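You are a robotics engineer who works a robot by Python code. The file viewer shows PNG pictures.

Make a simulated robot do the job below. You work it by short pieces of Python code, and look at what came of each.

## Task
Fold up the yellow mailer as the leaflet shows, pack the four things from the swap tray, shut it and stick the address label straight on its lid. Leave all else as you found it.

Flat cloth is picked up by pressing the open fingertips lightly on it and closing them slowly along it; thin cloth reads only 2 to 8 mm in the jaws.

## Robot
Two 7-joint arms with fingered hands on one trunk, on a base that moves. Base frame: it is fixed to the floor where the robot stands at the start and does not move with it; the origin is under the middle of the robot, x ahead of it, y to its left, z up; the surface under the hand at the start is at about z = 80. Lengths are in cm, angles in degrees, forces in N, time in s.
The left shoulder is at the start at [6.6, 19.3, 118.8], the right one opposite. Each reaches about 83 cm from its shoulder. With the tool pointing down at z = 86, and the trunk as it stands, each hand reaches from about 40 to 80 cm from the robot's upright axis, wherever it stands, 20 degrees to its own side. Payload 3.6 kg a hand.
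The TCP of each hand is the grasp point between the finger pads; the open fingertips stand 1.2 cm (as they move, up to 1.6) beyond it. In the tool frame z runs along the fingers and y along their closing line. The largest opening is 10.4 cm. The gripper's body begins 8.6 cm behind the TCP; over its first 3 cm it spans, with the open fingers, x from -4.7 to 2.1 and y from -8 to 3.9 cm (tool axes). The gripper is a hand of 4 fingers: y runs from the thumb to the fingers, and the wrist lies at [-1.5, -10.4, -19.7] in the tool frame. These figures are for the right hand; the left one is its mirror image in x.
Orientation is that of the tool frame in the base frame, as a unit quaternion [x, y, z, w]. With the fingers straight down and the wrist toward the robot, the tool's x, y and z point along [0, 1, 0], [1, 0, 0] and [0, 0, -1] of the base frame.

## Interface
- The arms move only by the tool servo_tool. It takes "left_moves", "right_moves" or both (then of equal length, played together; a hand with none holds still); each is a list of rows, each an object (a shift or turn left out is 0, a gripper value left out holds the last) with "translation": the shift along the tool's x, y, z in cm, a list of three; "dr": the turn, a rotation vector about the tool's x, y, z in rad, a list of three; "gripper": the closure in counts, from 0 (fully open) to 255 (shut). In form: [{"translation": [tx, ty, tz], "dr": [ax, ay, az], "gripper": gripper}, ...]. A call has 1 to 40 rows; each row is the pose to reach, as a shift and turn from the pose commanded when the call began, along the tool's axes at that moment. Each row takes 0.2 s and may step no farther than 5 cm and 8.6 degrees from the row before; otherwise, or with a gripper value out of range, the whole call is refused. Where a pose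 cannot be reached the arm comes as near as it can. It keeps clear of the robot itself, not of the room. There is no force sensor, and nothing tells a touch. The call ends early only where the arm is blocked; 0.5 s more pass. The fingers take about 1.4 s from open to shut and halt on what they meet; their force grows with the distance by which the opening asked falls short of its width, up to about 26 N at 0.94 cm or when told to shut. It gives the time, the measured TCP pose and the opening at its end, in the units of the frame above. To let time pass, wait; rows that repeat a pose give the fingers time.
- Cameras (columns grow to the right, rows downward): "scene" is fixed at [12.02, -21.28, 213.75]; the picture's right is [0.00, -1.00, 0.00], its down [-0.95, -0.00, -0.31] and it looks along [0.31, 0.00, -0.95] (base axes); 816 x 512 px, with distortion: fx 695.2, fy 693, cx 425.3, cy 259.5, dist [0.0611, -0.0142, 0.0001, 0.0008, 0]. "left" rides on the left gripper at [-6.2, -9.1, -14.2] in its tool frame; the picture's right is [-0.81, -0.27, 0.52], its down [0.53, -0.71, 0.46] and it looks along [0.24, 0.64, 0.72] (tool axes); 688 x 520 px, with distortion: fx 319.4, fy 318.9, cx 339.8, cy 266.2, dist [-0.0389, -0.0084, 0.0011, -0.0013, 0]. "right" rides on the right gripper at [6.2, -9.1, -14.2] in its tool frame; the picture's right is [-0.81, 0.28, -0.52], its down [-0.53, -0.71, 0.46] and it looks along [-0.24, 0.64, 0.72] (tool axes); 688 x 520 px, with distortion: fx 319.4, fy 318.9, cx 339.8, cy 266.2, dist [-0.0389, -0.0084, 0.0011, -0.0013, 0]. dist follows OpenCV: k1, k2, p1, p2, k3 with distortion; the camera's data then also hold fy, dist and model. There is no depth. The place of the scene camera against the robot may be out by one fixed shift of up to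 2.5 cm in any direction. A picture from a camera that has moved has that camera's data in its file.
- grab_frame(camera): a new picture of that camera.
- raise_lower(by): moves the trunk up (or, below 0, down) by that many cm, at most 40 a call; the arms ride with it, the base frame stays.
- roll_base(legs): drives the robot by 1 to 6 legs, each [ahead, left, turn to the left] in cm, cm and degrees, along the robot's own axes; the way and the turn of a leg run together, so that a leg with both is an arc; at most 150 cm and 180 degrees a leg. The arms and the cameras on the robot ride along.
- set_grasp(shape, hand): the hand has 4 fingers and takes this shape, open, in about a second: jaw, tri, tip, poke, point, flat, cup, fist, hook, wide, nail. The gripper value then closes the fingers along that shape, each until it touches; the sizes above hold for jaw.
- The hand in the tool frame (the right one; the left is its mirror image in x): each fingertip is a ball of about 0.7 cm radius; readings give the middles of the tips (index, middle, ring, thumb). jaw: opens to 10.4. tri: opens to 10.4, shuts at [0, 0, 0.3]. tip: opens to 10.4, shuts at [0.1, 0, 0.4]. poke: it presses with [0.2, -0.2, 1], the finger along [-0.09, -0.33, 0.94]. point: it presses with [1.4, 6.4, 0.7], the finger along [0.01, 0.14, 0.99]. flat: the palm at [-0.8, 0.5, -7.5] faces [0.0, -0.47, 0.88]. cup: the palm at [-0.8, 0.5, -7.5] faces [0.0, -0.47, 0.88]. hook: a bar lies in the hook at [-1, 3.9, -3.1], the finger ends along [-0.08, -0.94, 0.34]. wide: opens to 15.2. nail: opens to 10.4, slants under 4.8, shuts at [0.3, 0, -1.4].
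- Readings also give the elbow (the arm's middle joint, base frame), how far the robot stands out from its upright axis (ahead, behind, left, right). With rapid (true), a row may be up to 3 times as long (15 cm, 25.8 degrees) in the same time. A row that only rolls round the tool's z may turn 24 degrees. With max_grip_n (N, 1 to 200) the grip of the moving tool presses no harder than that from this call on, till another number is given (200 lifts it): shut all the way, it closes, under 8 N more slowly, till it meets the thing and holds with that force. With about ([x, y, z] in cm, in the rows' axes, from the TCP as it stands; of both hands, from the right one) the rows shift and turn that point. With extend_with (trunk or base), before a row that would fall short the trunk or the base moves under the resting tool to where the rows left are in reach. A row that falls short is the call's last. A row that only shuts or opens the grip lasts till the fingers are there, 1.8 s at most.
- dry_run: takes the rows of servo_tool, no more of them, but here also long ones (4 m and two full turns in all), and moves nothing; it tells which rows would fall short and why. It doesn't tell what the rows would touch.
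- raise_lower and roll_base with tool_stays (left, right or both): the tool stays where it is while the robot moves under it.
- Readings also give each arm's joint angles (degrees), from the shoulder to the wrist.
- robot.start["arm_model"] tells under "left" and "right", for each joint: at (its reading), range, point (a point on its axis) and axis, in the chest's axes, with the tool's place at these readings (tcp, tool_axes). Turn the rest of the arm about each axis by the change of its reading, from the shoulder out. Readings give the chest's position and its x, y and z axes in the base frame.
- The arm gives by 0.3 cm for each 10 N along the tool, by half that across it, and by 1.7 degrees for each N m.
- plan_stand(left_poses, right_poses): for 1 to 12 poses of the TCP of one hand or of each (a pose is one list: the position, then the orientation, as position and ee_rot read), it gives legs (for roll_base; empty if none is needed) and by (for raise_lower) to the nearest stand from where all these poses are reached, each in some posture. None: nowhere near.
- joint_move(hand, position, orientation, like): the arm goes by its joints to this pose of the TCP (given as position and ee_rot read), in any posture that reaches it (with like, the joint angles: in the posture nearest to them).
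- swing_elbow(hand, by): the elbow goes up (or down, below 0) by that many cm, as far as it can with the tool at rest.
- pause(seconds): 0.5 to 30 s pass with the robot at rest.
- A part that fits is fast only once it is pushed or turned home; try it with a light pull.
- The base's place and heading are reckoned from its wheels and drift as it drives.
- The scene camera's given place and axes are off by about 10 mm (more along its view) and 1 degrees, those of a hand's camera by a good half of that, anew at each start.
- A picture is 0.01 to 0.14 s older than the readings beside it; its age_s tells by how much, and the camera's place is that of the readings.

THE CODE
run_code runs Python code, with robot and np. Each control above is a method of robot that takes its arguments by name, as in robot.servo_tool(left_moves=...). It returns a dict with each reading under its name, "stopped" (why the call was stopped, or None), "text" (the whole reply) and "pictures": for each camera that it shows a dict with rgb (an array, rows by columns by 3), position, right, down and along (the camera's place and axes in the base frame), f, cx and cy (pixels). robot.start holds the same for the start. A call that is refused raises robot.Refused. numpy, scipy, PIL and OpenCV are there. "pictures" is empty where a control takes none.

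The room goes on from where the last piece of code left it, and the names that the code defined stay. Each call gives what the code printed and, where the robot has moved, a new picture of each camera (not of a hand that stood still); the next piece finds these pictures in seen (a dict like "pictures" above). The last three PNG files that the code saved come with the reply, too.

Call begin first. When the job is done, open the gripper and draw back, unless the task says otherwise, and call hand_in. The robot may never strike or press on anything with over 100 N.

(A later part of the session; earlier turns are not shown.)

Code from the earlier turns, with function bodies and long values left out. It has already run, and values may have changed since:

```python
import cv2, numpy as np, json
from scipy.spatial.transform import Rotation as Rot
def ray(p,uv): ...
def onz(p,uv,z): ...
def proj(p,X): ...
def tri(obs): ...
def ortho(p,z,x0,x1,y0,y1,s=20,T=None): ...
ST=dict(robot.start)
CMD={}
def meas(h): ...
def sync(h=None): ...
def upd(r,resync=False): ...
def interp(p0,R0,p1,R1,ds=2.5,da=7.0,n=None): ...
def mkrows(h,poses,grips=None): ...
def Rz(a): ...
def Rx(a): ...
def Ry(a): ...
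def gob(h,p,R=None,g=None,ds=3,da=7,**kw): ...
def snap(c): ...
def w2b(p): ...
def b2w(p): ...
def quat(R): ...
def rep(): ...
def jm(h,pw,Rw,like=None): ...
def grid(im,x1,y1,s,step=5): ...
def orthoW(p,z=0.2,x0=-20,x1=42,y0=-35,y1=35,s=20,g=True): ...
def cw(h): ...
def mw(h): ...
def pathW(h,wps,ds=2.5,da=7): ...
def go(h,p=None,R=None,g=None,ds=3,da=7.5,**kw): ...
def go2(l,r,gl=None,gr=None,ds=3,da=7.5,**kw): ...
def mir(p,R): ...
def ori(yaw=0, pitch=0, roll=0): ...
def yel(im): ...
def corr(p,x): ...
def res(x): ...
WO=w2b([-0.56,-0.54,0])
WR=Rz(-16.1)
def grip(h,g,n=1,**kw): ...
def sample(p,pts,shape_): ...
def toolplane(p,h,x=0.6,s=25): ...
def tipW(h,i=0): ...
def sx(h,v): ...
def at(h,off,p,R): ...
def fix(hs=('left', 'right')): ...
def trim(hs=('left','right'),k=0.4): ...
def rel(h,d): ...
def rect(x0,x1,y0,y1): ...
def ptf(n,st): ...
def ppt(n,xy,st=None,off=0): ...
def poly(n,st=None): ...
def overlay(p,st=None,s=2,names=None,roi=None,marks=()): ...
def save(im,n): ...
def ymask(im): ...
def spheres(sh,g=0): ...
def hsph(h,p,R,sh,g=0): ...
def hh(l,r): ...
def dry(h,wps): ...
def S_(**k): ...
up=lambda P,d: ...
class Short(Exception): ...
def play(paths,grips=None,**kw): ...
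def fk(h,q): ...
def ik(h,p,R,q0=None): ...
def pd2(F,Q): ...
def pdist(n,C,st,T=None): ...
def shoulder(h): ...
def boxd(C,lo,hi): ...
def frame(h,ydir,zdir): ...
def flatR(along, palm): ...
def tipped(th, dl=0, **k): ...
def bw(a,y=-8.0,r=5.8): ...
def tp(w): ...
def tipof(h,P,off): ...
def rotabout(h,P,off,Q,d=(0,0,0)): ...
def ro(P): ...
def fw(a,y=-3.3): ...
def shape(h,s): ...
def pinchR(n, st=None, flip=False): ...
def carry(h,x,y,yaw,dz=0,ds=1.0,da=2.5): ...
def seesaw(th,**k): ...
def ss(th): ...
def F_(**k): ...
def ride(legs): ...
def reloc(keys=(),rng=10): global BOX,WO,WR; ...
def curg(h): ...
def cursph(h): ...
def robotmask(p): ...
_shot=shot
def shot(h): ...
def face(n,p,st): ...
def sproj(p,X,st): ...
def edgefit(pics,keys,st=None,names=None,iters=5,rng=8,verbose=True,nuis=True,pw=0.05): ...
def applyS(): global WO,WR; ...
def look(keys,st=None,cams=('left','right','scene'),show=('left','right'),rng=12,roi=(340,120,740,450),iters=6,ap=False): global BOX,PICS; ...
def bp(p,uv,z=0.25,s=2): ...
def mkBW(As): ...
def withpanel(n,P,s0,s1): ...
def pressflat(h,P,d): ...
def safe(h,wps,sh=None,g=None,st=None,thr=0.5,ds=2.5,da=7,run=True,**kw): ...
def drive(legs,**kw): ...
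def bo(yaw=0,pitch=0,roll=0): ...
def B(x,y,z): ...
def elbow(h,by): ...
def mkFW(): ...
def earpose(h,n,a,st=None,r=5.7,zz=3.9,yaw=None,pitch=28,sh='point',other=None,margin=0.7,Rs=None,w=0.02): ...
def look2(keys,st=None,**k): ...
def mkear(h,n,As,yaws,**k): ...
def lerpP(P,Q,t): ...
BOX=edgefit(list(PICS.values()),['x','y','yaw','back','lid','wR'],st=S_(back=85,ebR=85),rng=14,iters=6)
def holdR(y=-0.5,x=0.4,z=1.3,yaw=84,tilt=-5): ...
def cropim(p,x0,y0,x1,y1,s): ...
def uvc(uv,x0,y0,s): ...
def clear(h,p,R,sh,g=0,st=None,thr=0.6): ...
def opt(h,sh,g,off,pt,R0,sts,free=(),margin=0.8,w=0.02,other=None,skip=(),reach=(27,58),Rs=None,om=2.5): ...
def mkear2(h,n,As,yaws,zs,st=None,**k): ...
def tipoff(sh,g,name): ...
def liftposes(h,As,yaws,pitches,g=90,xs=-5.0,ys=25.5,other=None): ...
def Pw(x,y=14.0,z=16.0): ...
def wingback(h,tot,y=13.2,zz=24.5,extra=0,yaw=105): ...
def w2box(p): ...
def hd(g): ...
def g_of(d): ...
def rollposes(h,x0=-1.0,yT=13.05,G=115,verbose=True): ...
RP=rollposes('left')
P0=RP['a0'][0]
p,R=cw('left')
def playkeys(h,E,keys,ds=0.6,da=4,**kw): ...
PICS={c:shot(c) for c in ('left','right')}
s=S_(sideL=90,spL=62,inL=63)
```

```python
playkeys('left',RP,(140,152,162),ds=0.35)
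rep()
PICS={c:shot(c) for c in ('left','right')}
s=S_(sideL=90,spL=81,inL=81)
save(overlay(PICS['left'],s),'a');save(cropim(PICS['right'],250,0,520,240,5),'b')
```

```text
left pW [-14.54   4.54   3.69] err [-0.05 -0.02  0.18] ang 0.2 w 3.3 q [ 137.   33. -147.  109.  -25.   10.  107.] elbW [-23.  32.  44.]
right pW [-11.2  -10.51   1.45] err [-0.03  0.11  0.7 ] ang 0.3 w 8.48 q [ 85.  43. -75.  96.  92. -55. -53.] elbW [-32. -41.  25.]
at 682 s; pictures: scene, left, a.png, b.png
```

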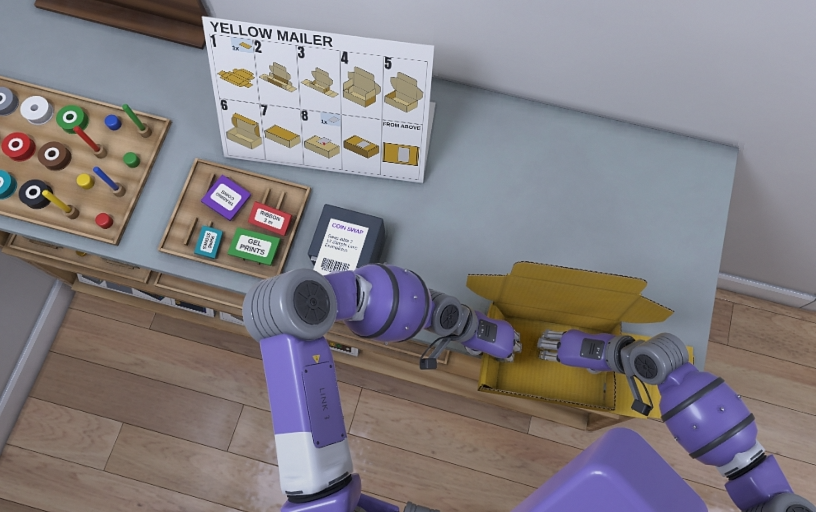

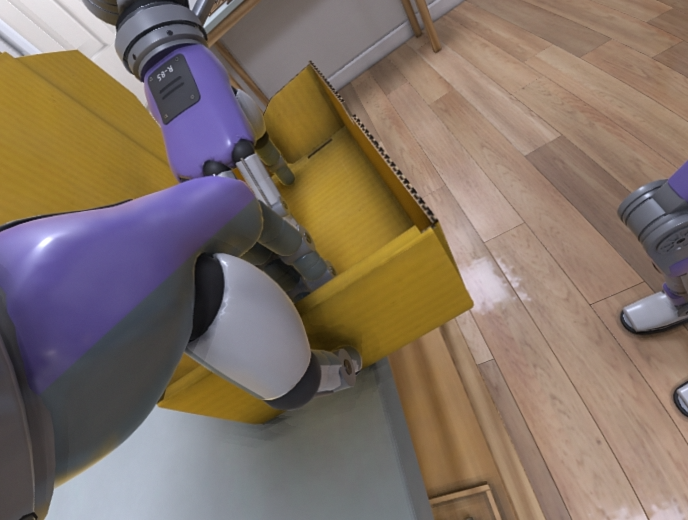

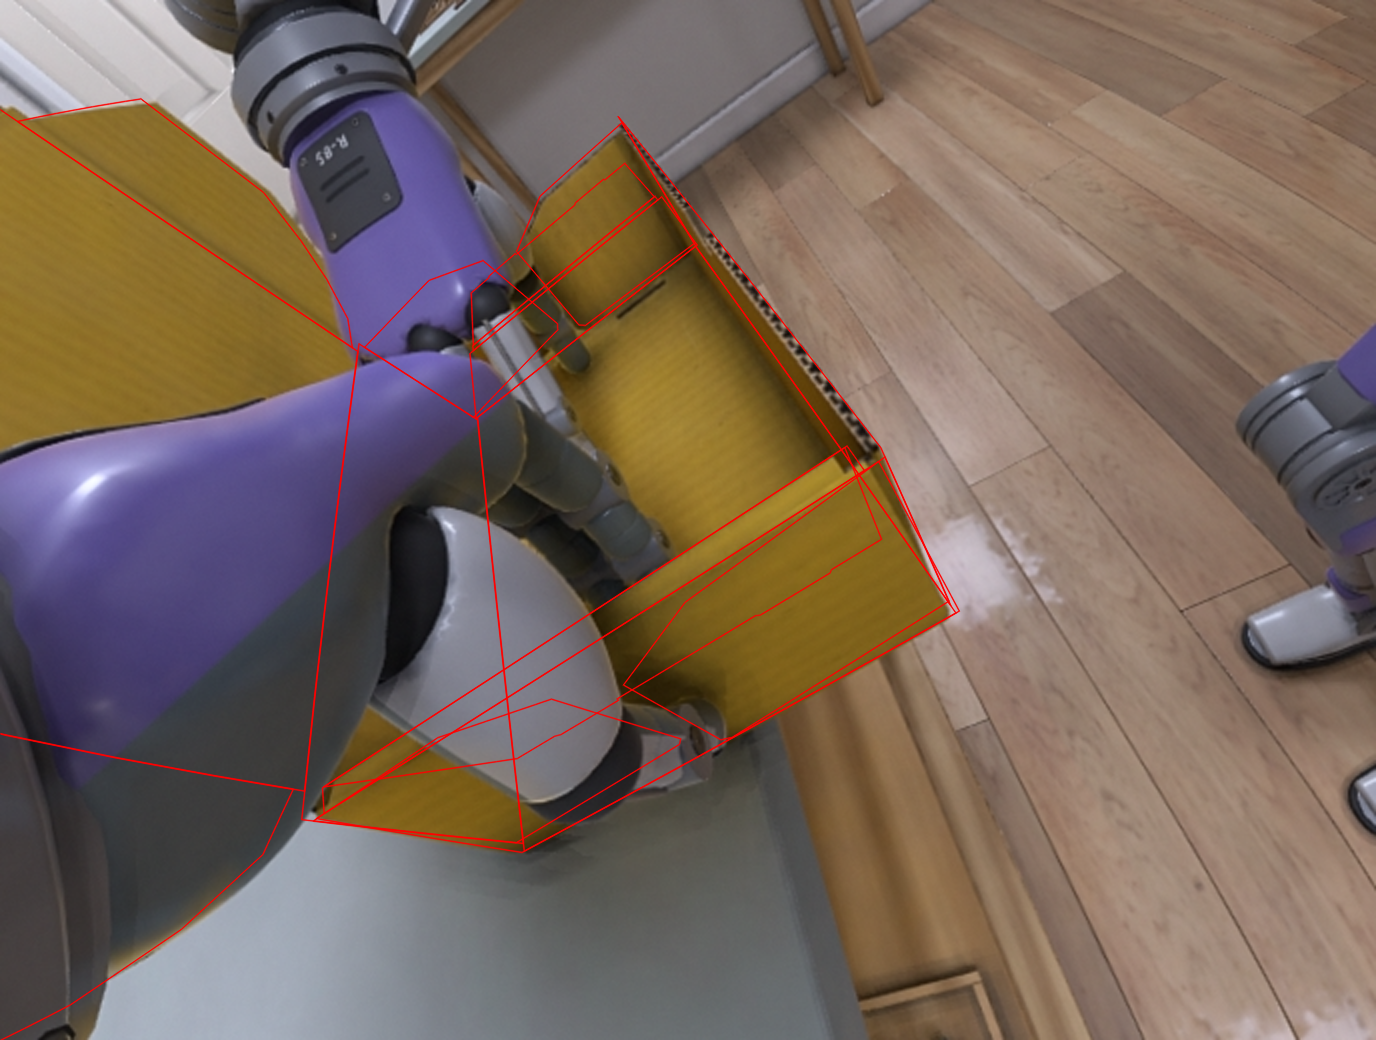

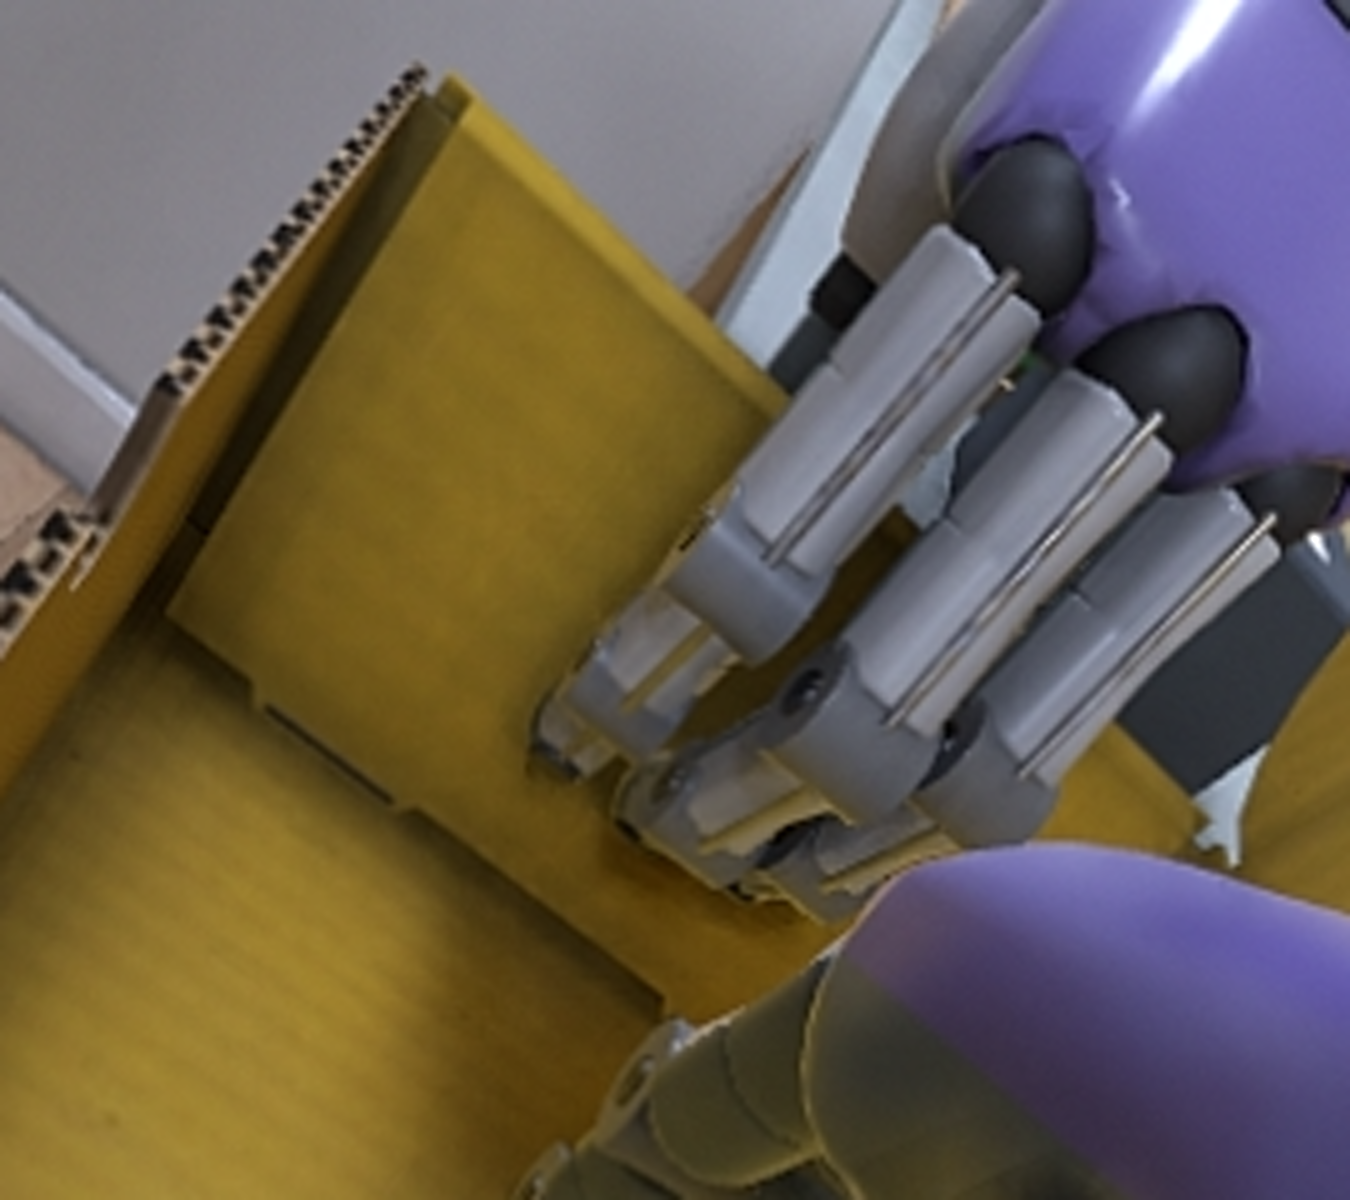

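```python
playkeys('left',RP,(171,180),ds=0.25)
rep();c1=shot('right')
go('left',*up(RP[180][0],Rz(BOX['yaw'])@[0,-0.05,0]),g=255)
grip('left',255,n=3)
rep()
PICS={c:shot(c) for c in ('left','right')}
save(cropim(c1,250,0,520,240,5),'a');save(cropim(PICS['right'],250,0,520,240,5),'b')
```

```text
left pW [-14.3    5.11   3.65] err [ 0.26 -0.12  0.45] ang 0.6 w 2.2 q [ 136.   33. -146.  108.  -41.   12.  123.] elbW [-24.  33.  45.]
right pW [-11.22 -10.54   1.45] err [-0.06  0.08  0.7 ] ang 0.3 w 8.74 q [ 84.  43. -76.  95.  92. -54. -54.] elbW [-32. -40.  25.]
left pW [-14.28   4.97   3.5 ] err [ 0.27 -0.21  0.3 ] ang 0.6 w 2.09 q [ 136.   33. -146.  109.  -41.   12.  123.] elbW [-23.  33.  45.]
right pW [-11.23 -10.54   1.45] err [-0.07  0.08  0.7 ] ang 0.3 w 8.75 q [ 84.  43. -76.  95.  92. -55. -54.] elbW [-32. -40.  25.]
at 685 s; pictures: scene, left, a.png, b.png
```

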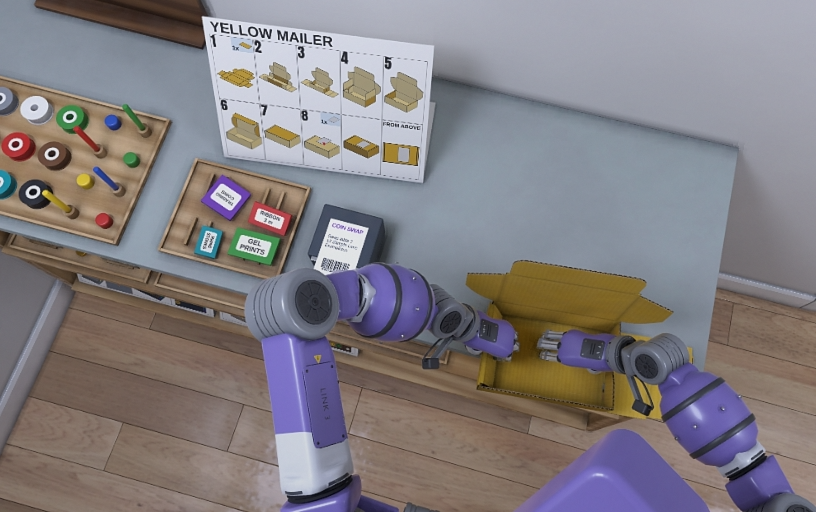

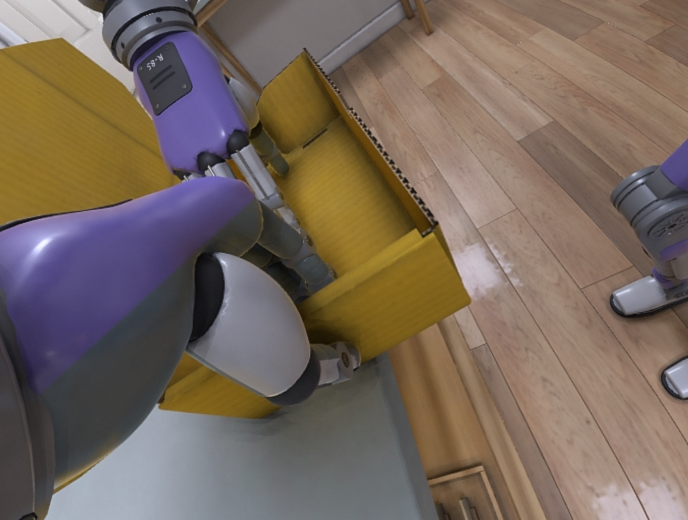

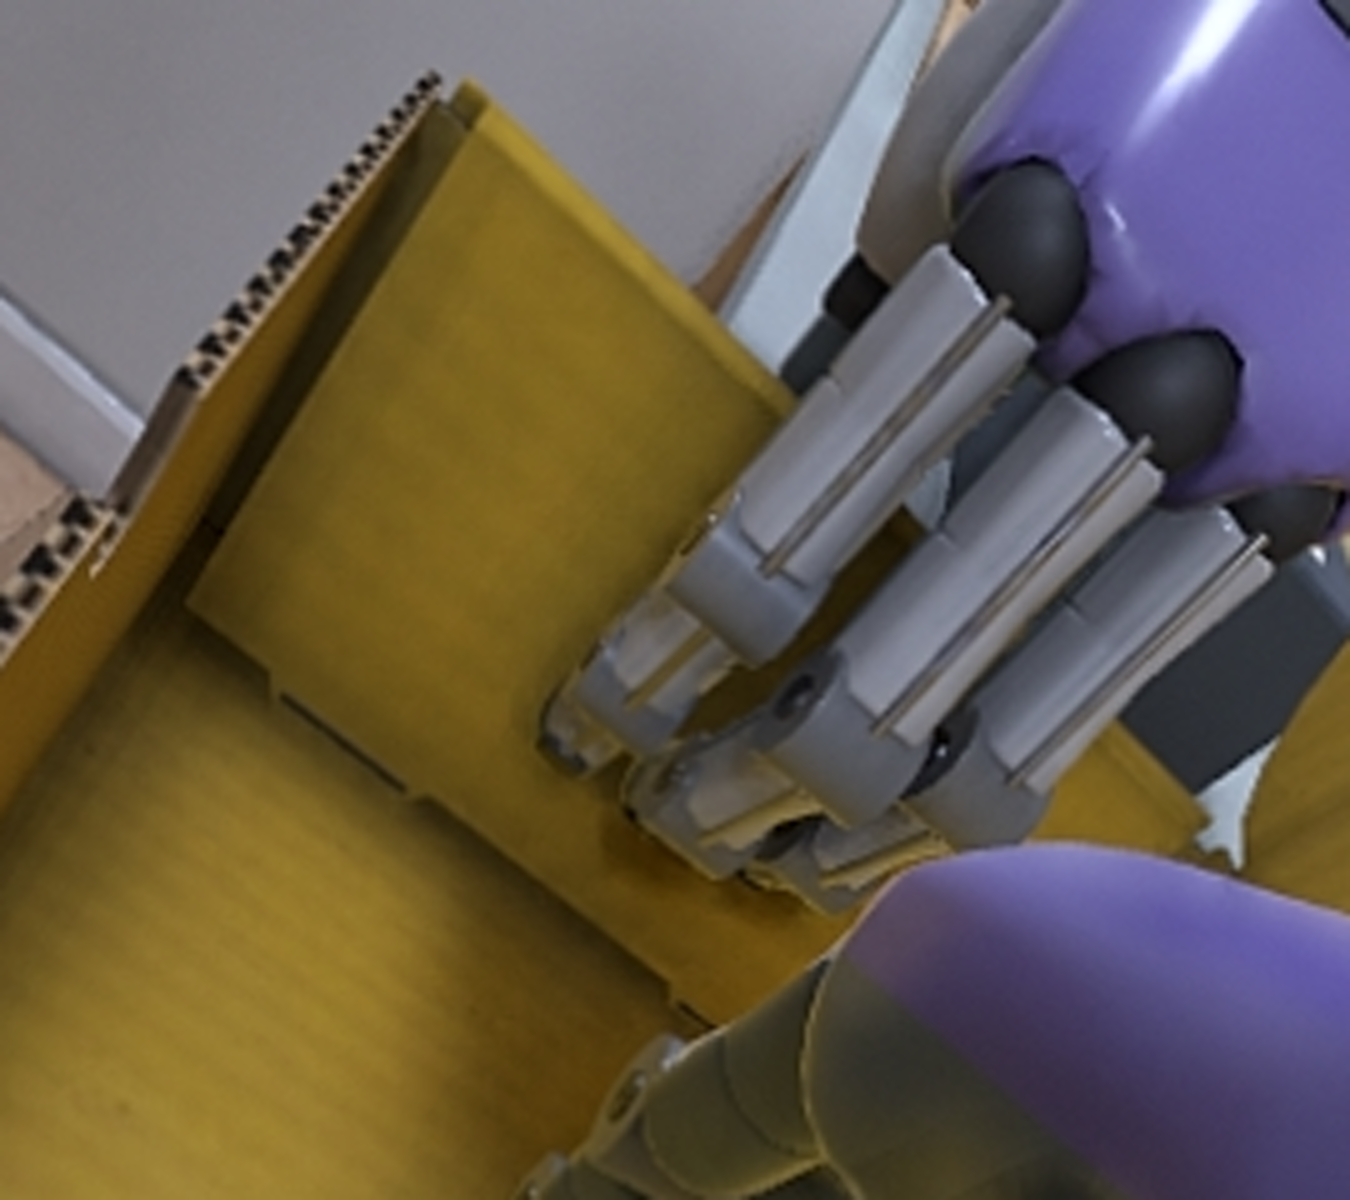

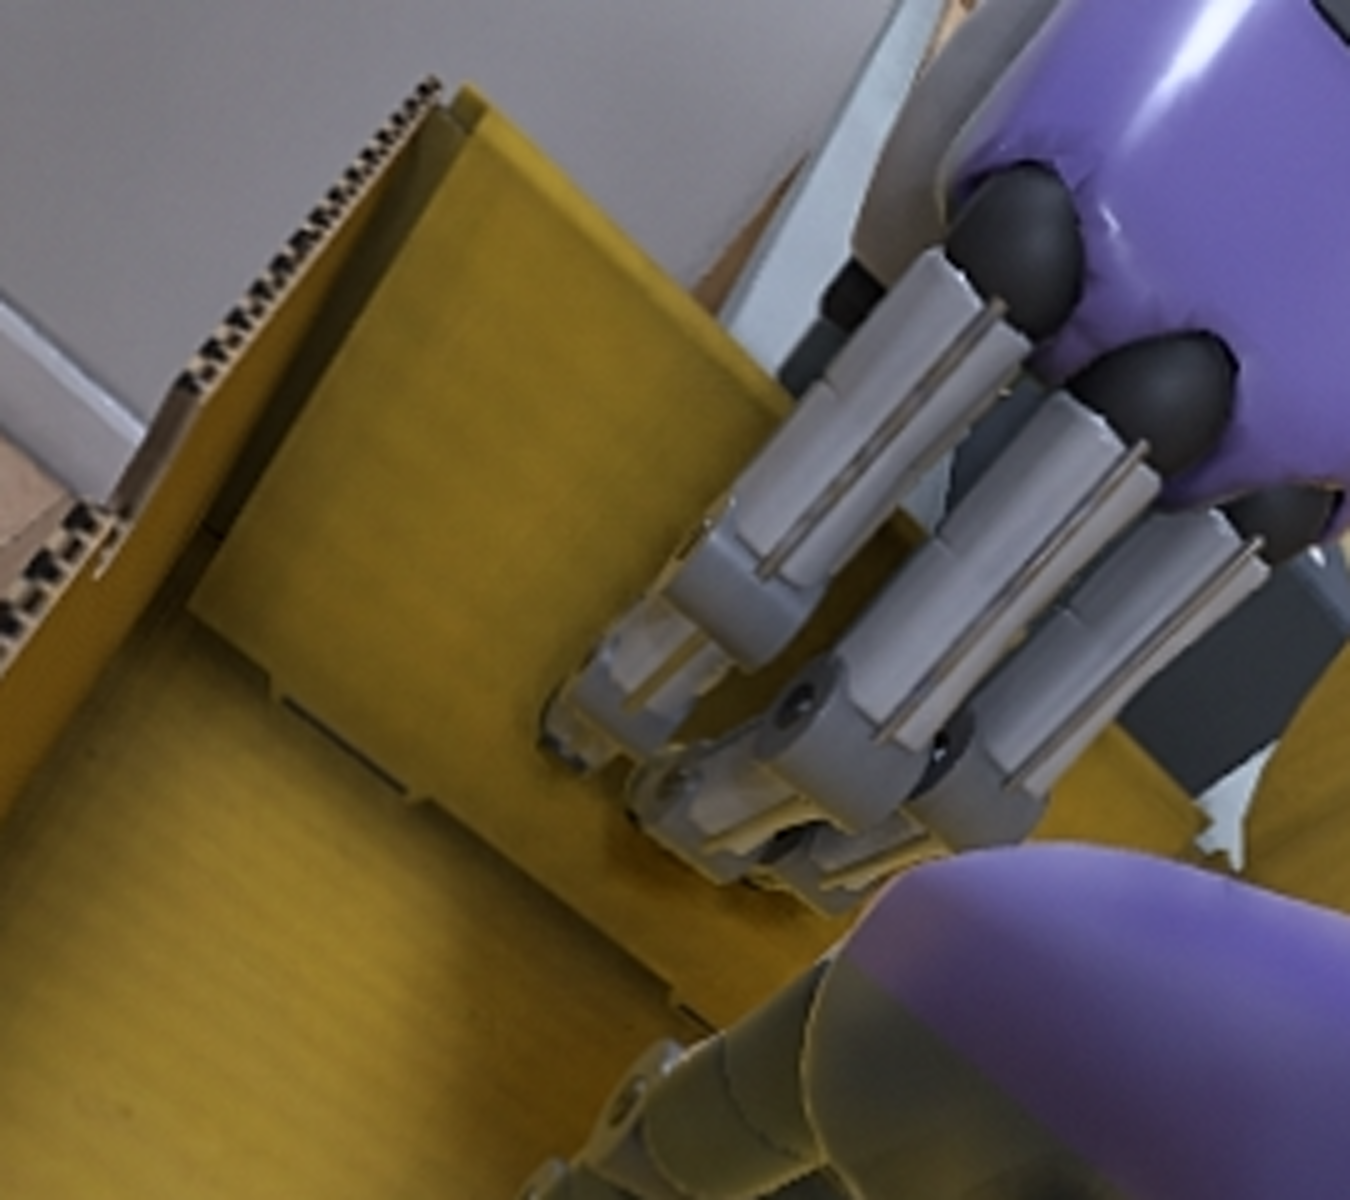

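```python
pr=PICS['right'];pl=PICS['left'];ps=shot('scene')
B2=edgefit([pl,pr,ps],['x','y','yaw','sideL','back'],st=S_(sideL=88,spL=80,inL=84),rng=10,iters=6)
BOX.update({k:B2[k] for k in ('x','y','yaw','sideL','back')});BOX.update(spL=80,inL=84)
for nm,uv,z in (('tab front a',(272,697),0.25),('tab front b',(408,800),0.25),('tab back',(672,1003),0.25),('corner',(190,605),0.5)):
    print(nm,w2box(b2w(onz(pr,uvc(uv,250,0,5),WO[2]+z))))
save(overlay(pl,s=3,roi=(130,20,500,450)),'a');save(overlay(pr,s=5,roi=(250,0,520,240)),'b');save(overlay(_shot('scene'),s=6,roi=(440,250,640,430)),'c')
print(tipW('left',0),tipW('left',3),w2box(tipW('left',0)),w2box(tipW('left',3)))
```

```text
{'x': -12.26, 'y': -6.2, 'yaw': 5.34, 'sideL': 89.84, 'back': 84.16, 'sx': -0.39, 'sy': 0.18, 'syaw': -0.14} n 473 med 0.74
Traceback (most recent call last):
  File "code111", line 5, in <module>
    print(nm,w2box(b2w(onz(pr,uvc(uv,250,0,5),WO[2]+z))))
             ~~~~~^^^^^^^^^^^^^^^^^^^^^^^^^^^^^^^^^^^^^^
  File "code106", line 2, in w2box
    def w2box(p): return Rz(-BOX['yaw'])@(np.array(p)-[BOX['x'],BOX['y'],0])
                         ~~~~~~~~~~~~~~~^^~~~~~~~~~~~~~~~~~~~~~~~~~~~~~~~~~~
ValueError: matmul: Input operand 1 has a mismatch in its core dimension 0, with gufunc signature (n?,k),(k,m?)->(n?,m?) (size 1 is different from 3)
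at 685 s; pictures: none, as the robot has not moved
```

```python
def w2box(p): return Rz(-BOX['yaw'])@(np.array(p).ravel()-[BOX['x'],BOX['y'],0])
for nm,uv,z in (('tab front a',(272,697),0.25),('tab front b',(408,800),0.25),('tab back',(672,1003),0.25),('corner',(190,605),0.5)):
    print(nm,w2box(b2w(onz(pr,uvc(uv,250,0,5),WO[2]+z))))
save(overlay(pl,s=3,roi=(130,20,500,450)),'a');save(overlay(pr,s=5,roi=(250,0,520,240)),'b');save(overlay(_shot('scene'),s=6,roi=(440,250,640,430)),'c')
print(w2box(tipW('left',0)),w2box(tipW('left',3)))
```

```text
tab front a [-5.33  9.29  0.25]
tab front b [-2.78  9.32  0.25]
tab back [2.78 9.36 0.25]
corner [-7.01  9.51  0.5 ]
[-1.45  9.56  3.01] [-1.02 12.7   3.38]
at 685 s; pictures: a.png, b.png, c.png
```

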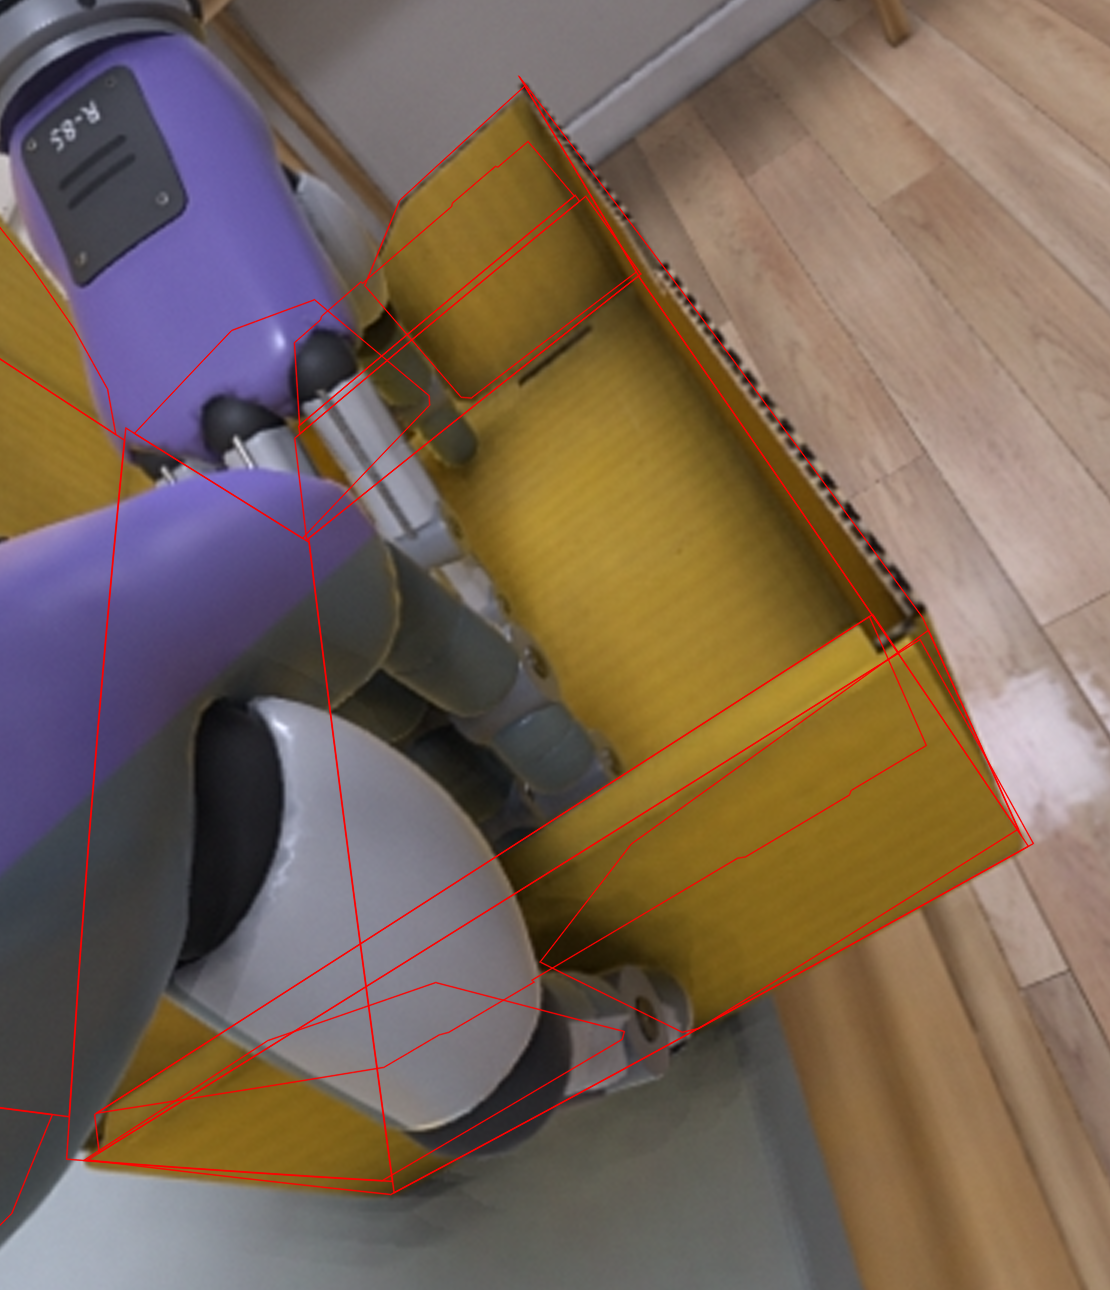

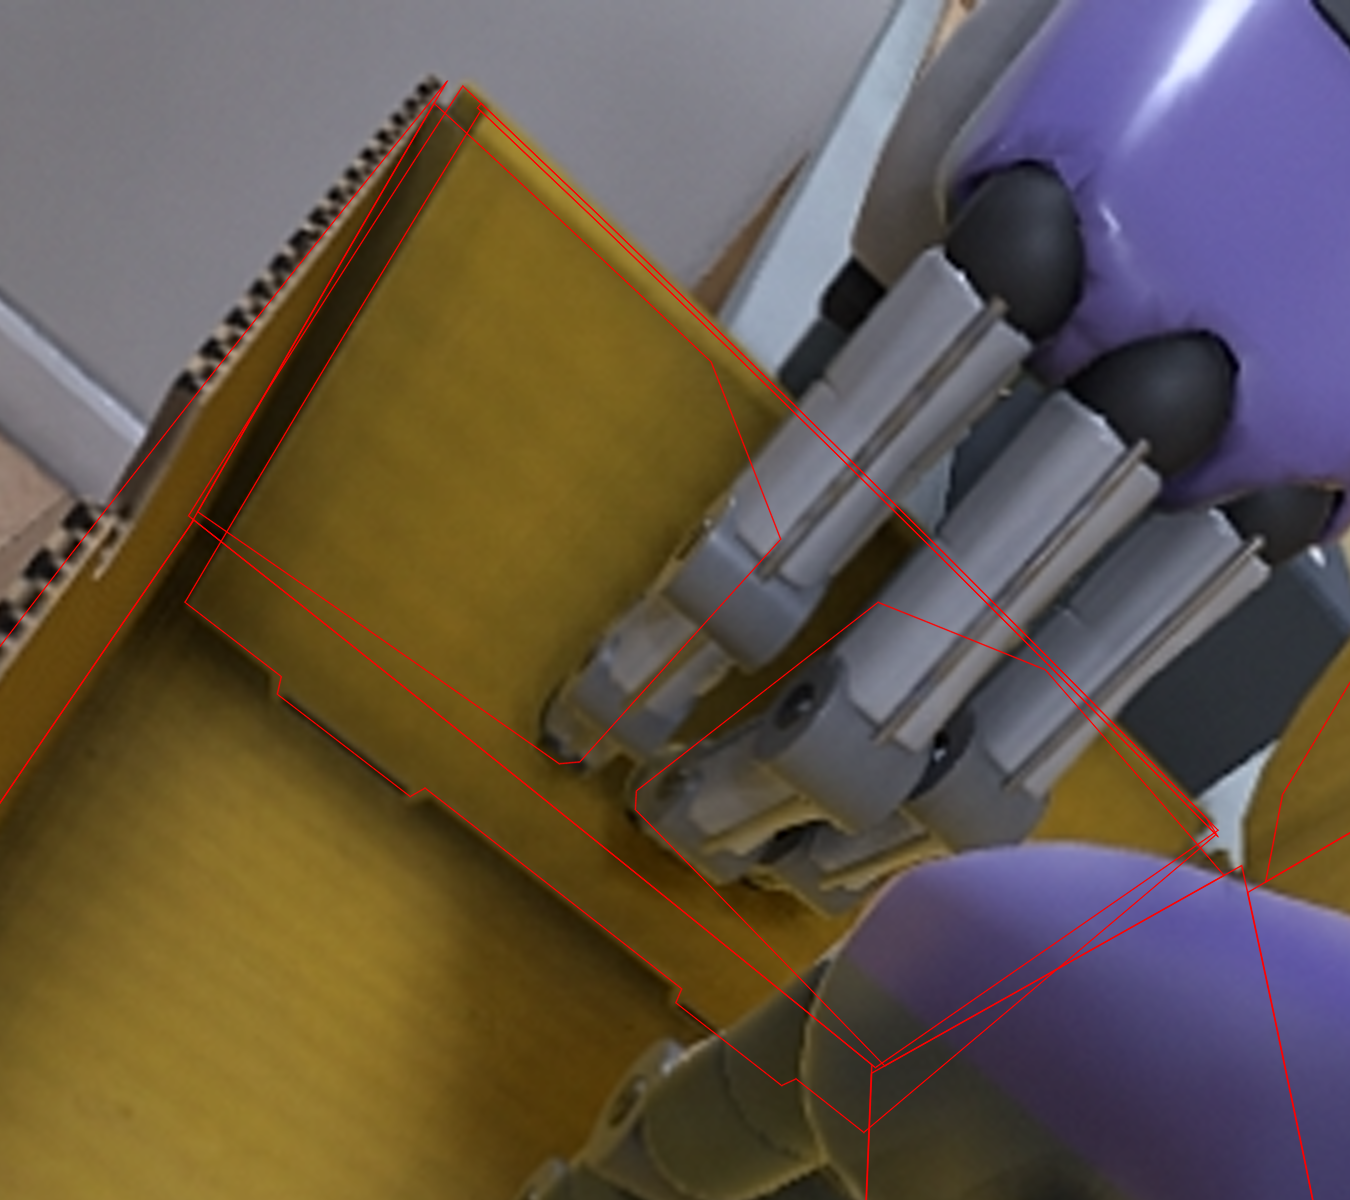

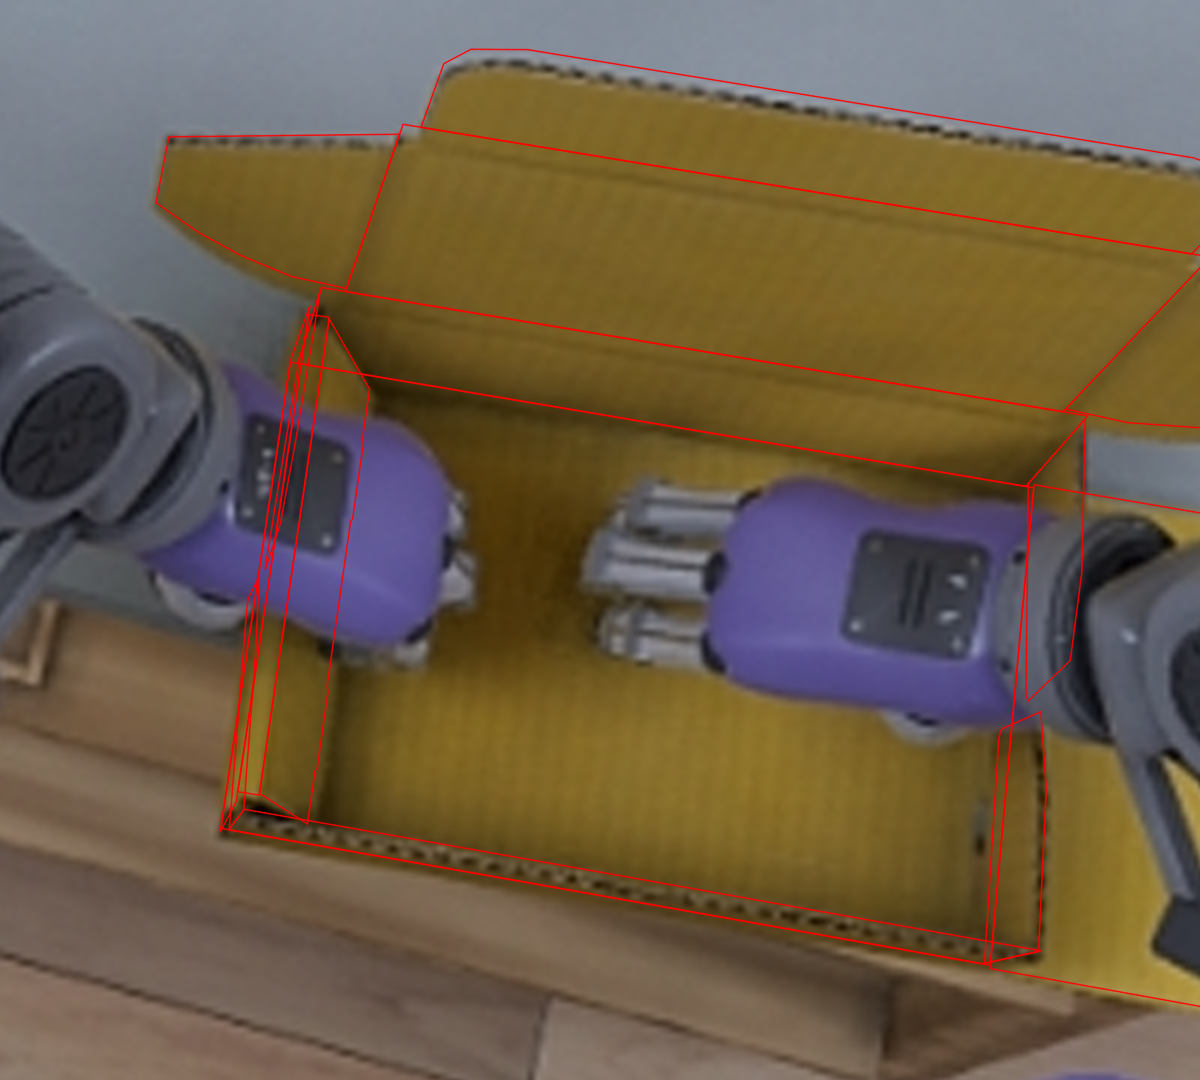

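```python
def stat(h):
    pc,Rc=cw(h);pm,Rm=mw(h)
    print('w',ST[h+'_opening'] if h+'_opening' in ST else '', 'errbox',np.round(Rz(-BOX['yaw'])@(pm-pc),2),'rot',np.round(np.degrees(Rot.from_matrix(Rm@Rc.T).as_rotvec()),1),'idx',np.round(w2box(tipW(h,0)),2),'mid',np.round(w2box(tipW(h,1)),2),'thb',np.round(w2box(tipW(h,3)),2))
print([k for k in ST if k.startswith('left')])
def tiltabout(h,pt,deg,shift=(0,0,0)):
    # turn about the box's x axis through pt
    p,R=cw(h);ax=Rz(BOX['yaw'])@[1,0,0];Q=Rot.from_rotvec(ax*np.radians(deg)).as_matrix()
    return Q@(p-pt)+pt+Rz(BOX['yaw'])@np.array(shift,float),Q@R
stat('left')
go('left',*tiltabout('left',tipW('left',3),0,(0,0,0.4)),ds=0.2);stat('left')
go('left',*tiltabout('left',tipW('left',3),-3,(0,0,0.05)),da=1.5);stat('left')
go('left',*tiltabout('left',tipW('left',3),-3,(0,0,0.05)),da=1.5);stat('left')
rep()
save(cropim(shot('right'),250,0,520,240,5),'b')
```

```text
['left_position', 'left_ee_rot', 'left_gripper_width', 'left_shape', 'left_fingertips', 'left_joint angles', 'left_elbow', "left joints allow a turn about the tool's z of", 'left hand out of reach, approached as far as the arm can']
w  errbox [ 0.25 -0.23  0.3 ] rot [-0.5 -0.3  0. ] idx [-1.45  9.56  3.01] mid [0.17 9.42 3.06] thb [-1.02 12.7   3.38]
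w  errbox [ 0.16 -0.1  -0.05] rot [-0.5 -0.   0.1] idx [-1.54  9.7   3.06] mid [0.04 9.67 3.14] thb [-1.11 12.83  3.43]
w  errbox [0.04 0.07 0.03] rot [-0.1  0.  -0.1] idx [-1.71 10.17  3.35] mid [-0.11 10.01  3.42] thb [-1.29 12.82  3.63]
w  errbox [ 0.04  0.3  -0.04] rot [ 0.2 -0.2 -0.1] idx [-1.85 10.88  3.56] mid [-0.09 10.76  3.6 ] thb [-1.18 12.66  3.68]
left pW [-14.54   5.5    3.79] err [ 0.01  0.3  -0.04] ang 0.3 w 1.23 q [ 132.   40. -140.  109.  -42.   14.  117.] elbW [-25.  36.  42.]
right pW [-11.24 -10.56   1.5 ] err [-0.07  0.06  0.75] ang 0.5 w 8.75 q [ 84.  43. -75.  95.  93. -55. -55.] elbW [-33. -41.  25.]
at 688 s; pictures: scene, left, b.png
```

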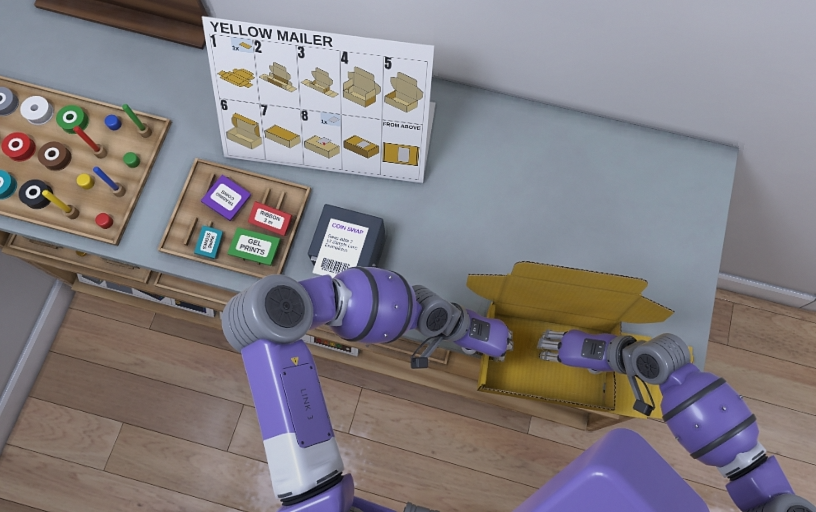

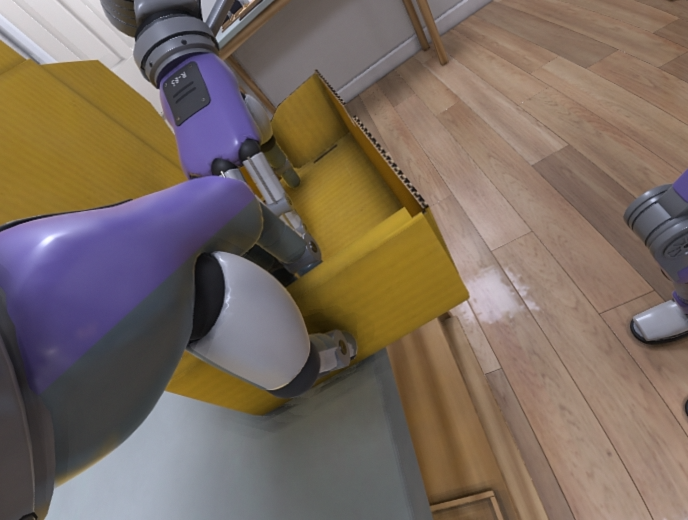

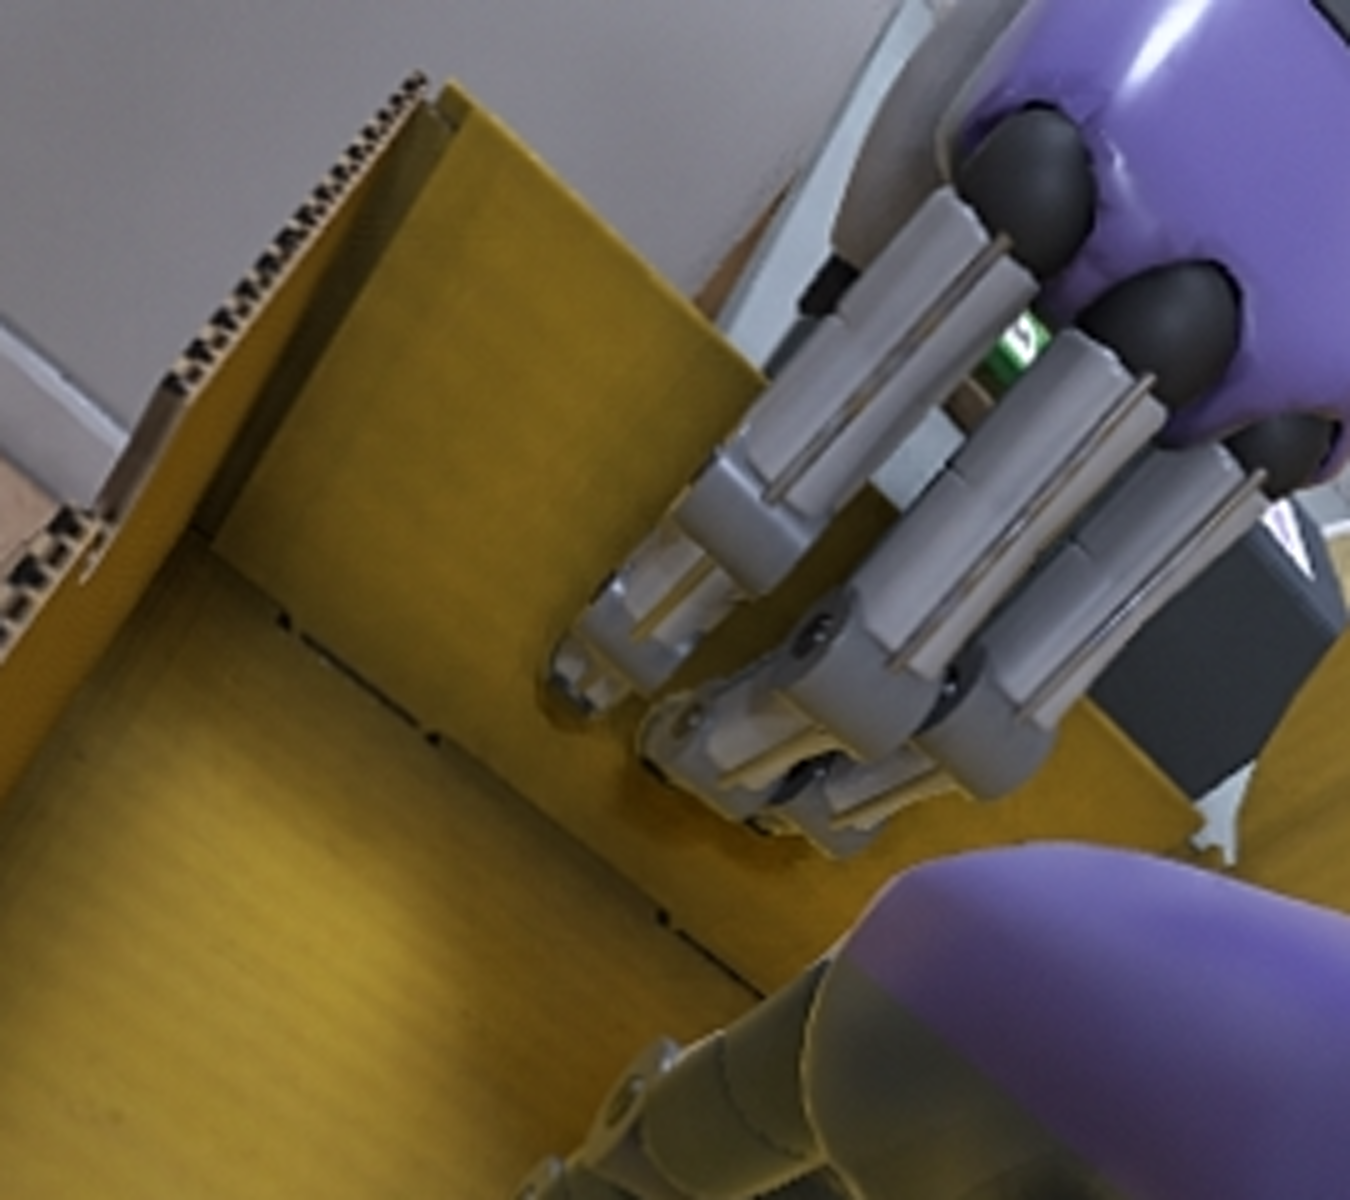

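```python
go('left',*tiltabout('left',tipW('left',3),0,(0,0.25,-0.15)),ds=0.2);stat('left')
go('left',*tiltabout('left',tipW('left',3),6,(0,0,-0.1)),da=2);stat('left')
c1=shot('right')
grip('left',200);stat('left')
grip('left',150);stat('left')
rep()
save(cropim(c1,250,0,520,240,5),'a');save(cropim(shot('right'),250,0,520,240,5),'b')
```

```text
w  errbox [0.01 0.01 0.09] rot [ 0.1 -0.1 -0.2] idx [-1.89 10.84  3.54] mid [-0.13 10.72  3.58] thb [-1.22 12.62  3.66]
w  errbox [ 0.1  -0.04  0.11] rot [-0.2 -0.2 -0.2] idx [-1.8  10.82  3.28] mid [-0.04 10.69  3.31] thb [-1.12 12.57  3.58]
w  errbox [ 0.08 -0.04  0.15] rot [-0.1 -0.2 -0.1] idx [-1.76 10.    3.31] mid [-0.07 10.    3.25] thb [-1.16 13.68  3.42]
w  errbox [ 0.08 -0.04  0.15] rot [-0.1 -0.2 -0.1] idx [-1.69  9.01  3.12] mid [-0.05  9.03  3.22] thb [-1.24 14.72  3.47]
left pW [-14.5    5.42   3.65] err [ 0.08 -0.03  0.15] ang 0.2 w 4.1 q [ 137.   33. -147.  109.  -41.   11.  123.] elbW [-24.  32.  45.]
right pW [-11.25 -10.55   1.45] err [-0.08  0.07  0.7 ] ang 0.3 w 8.75 q [ 84.  43. -76.  95.  92. -55. -55.] elbW [-32. -40.  25.]
at 692 s; pictures: scene, left, a.png, b.png
```

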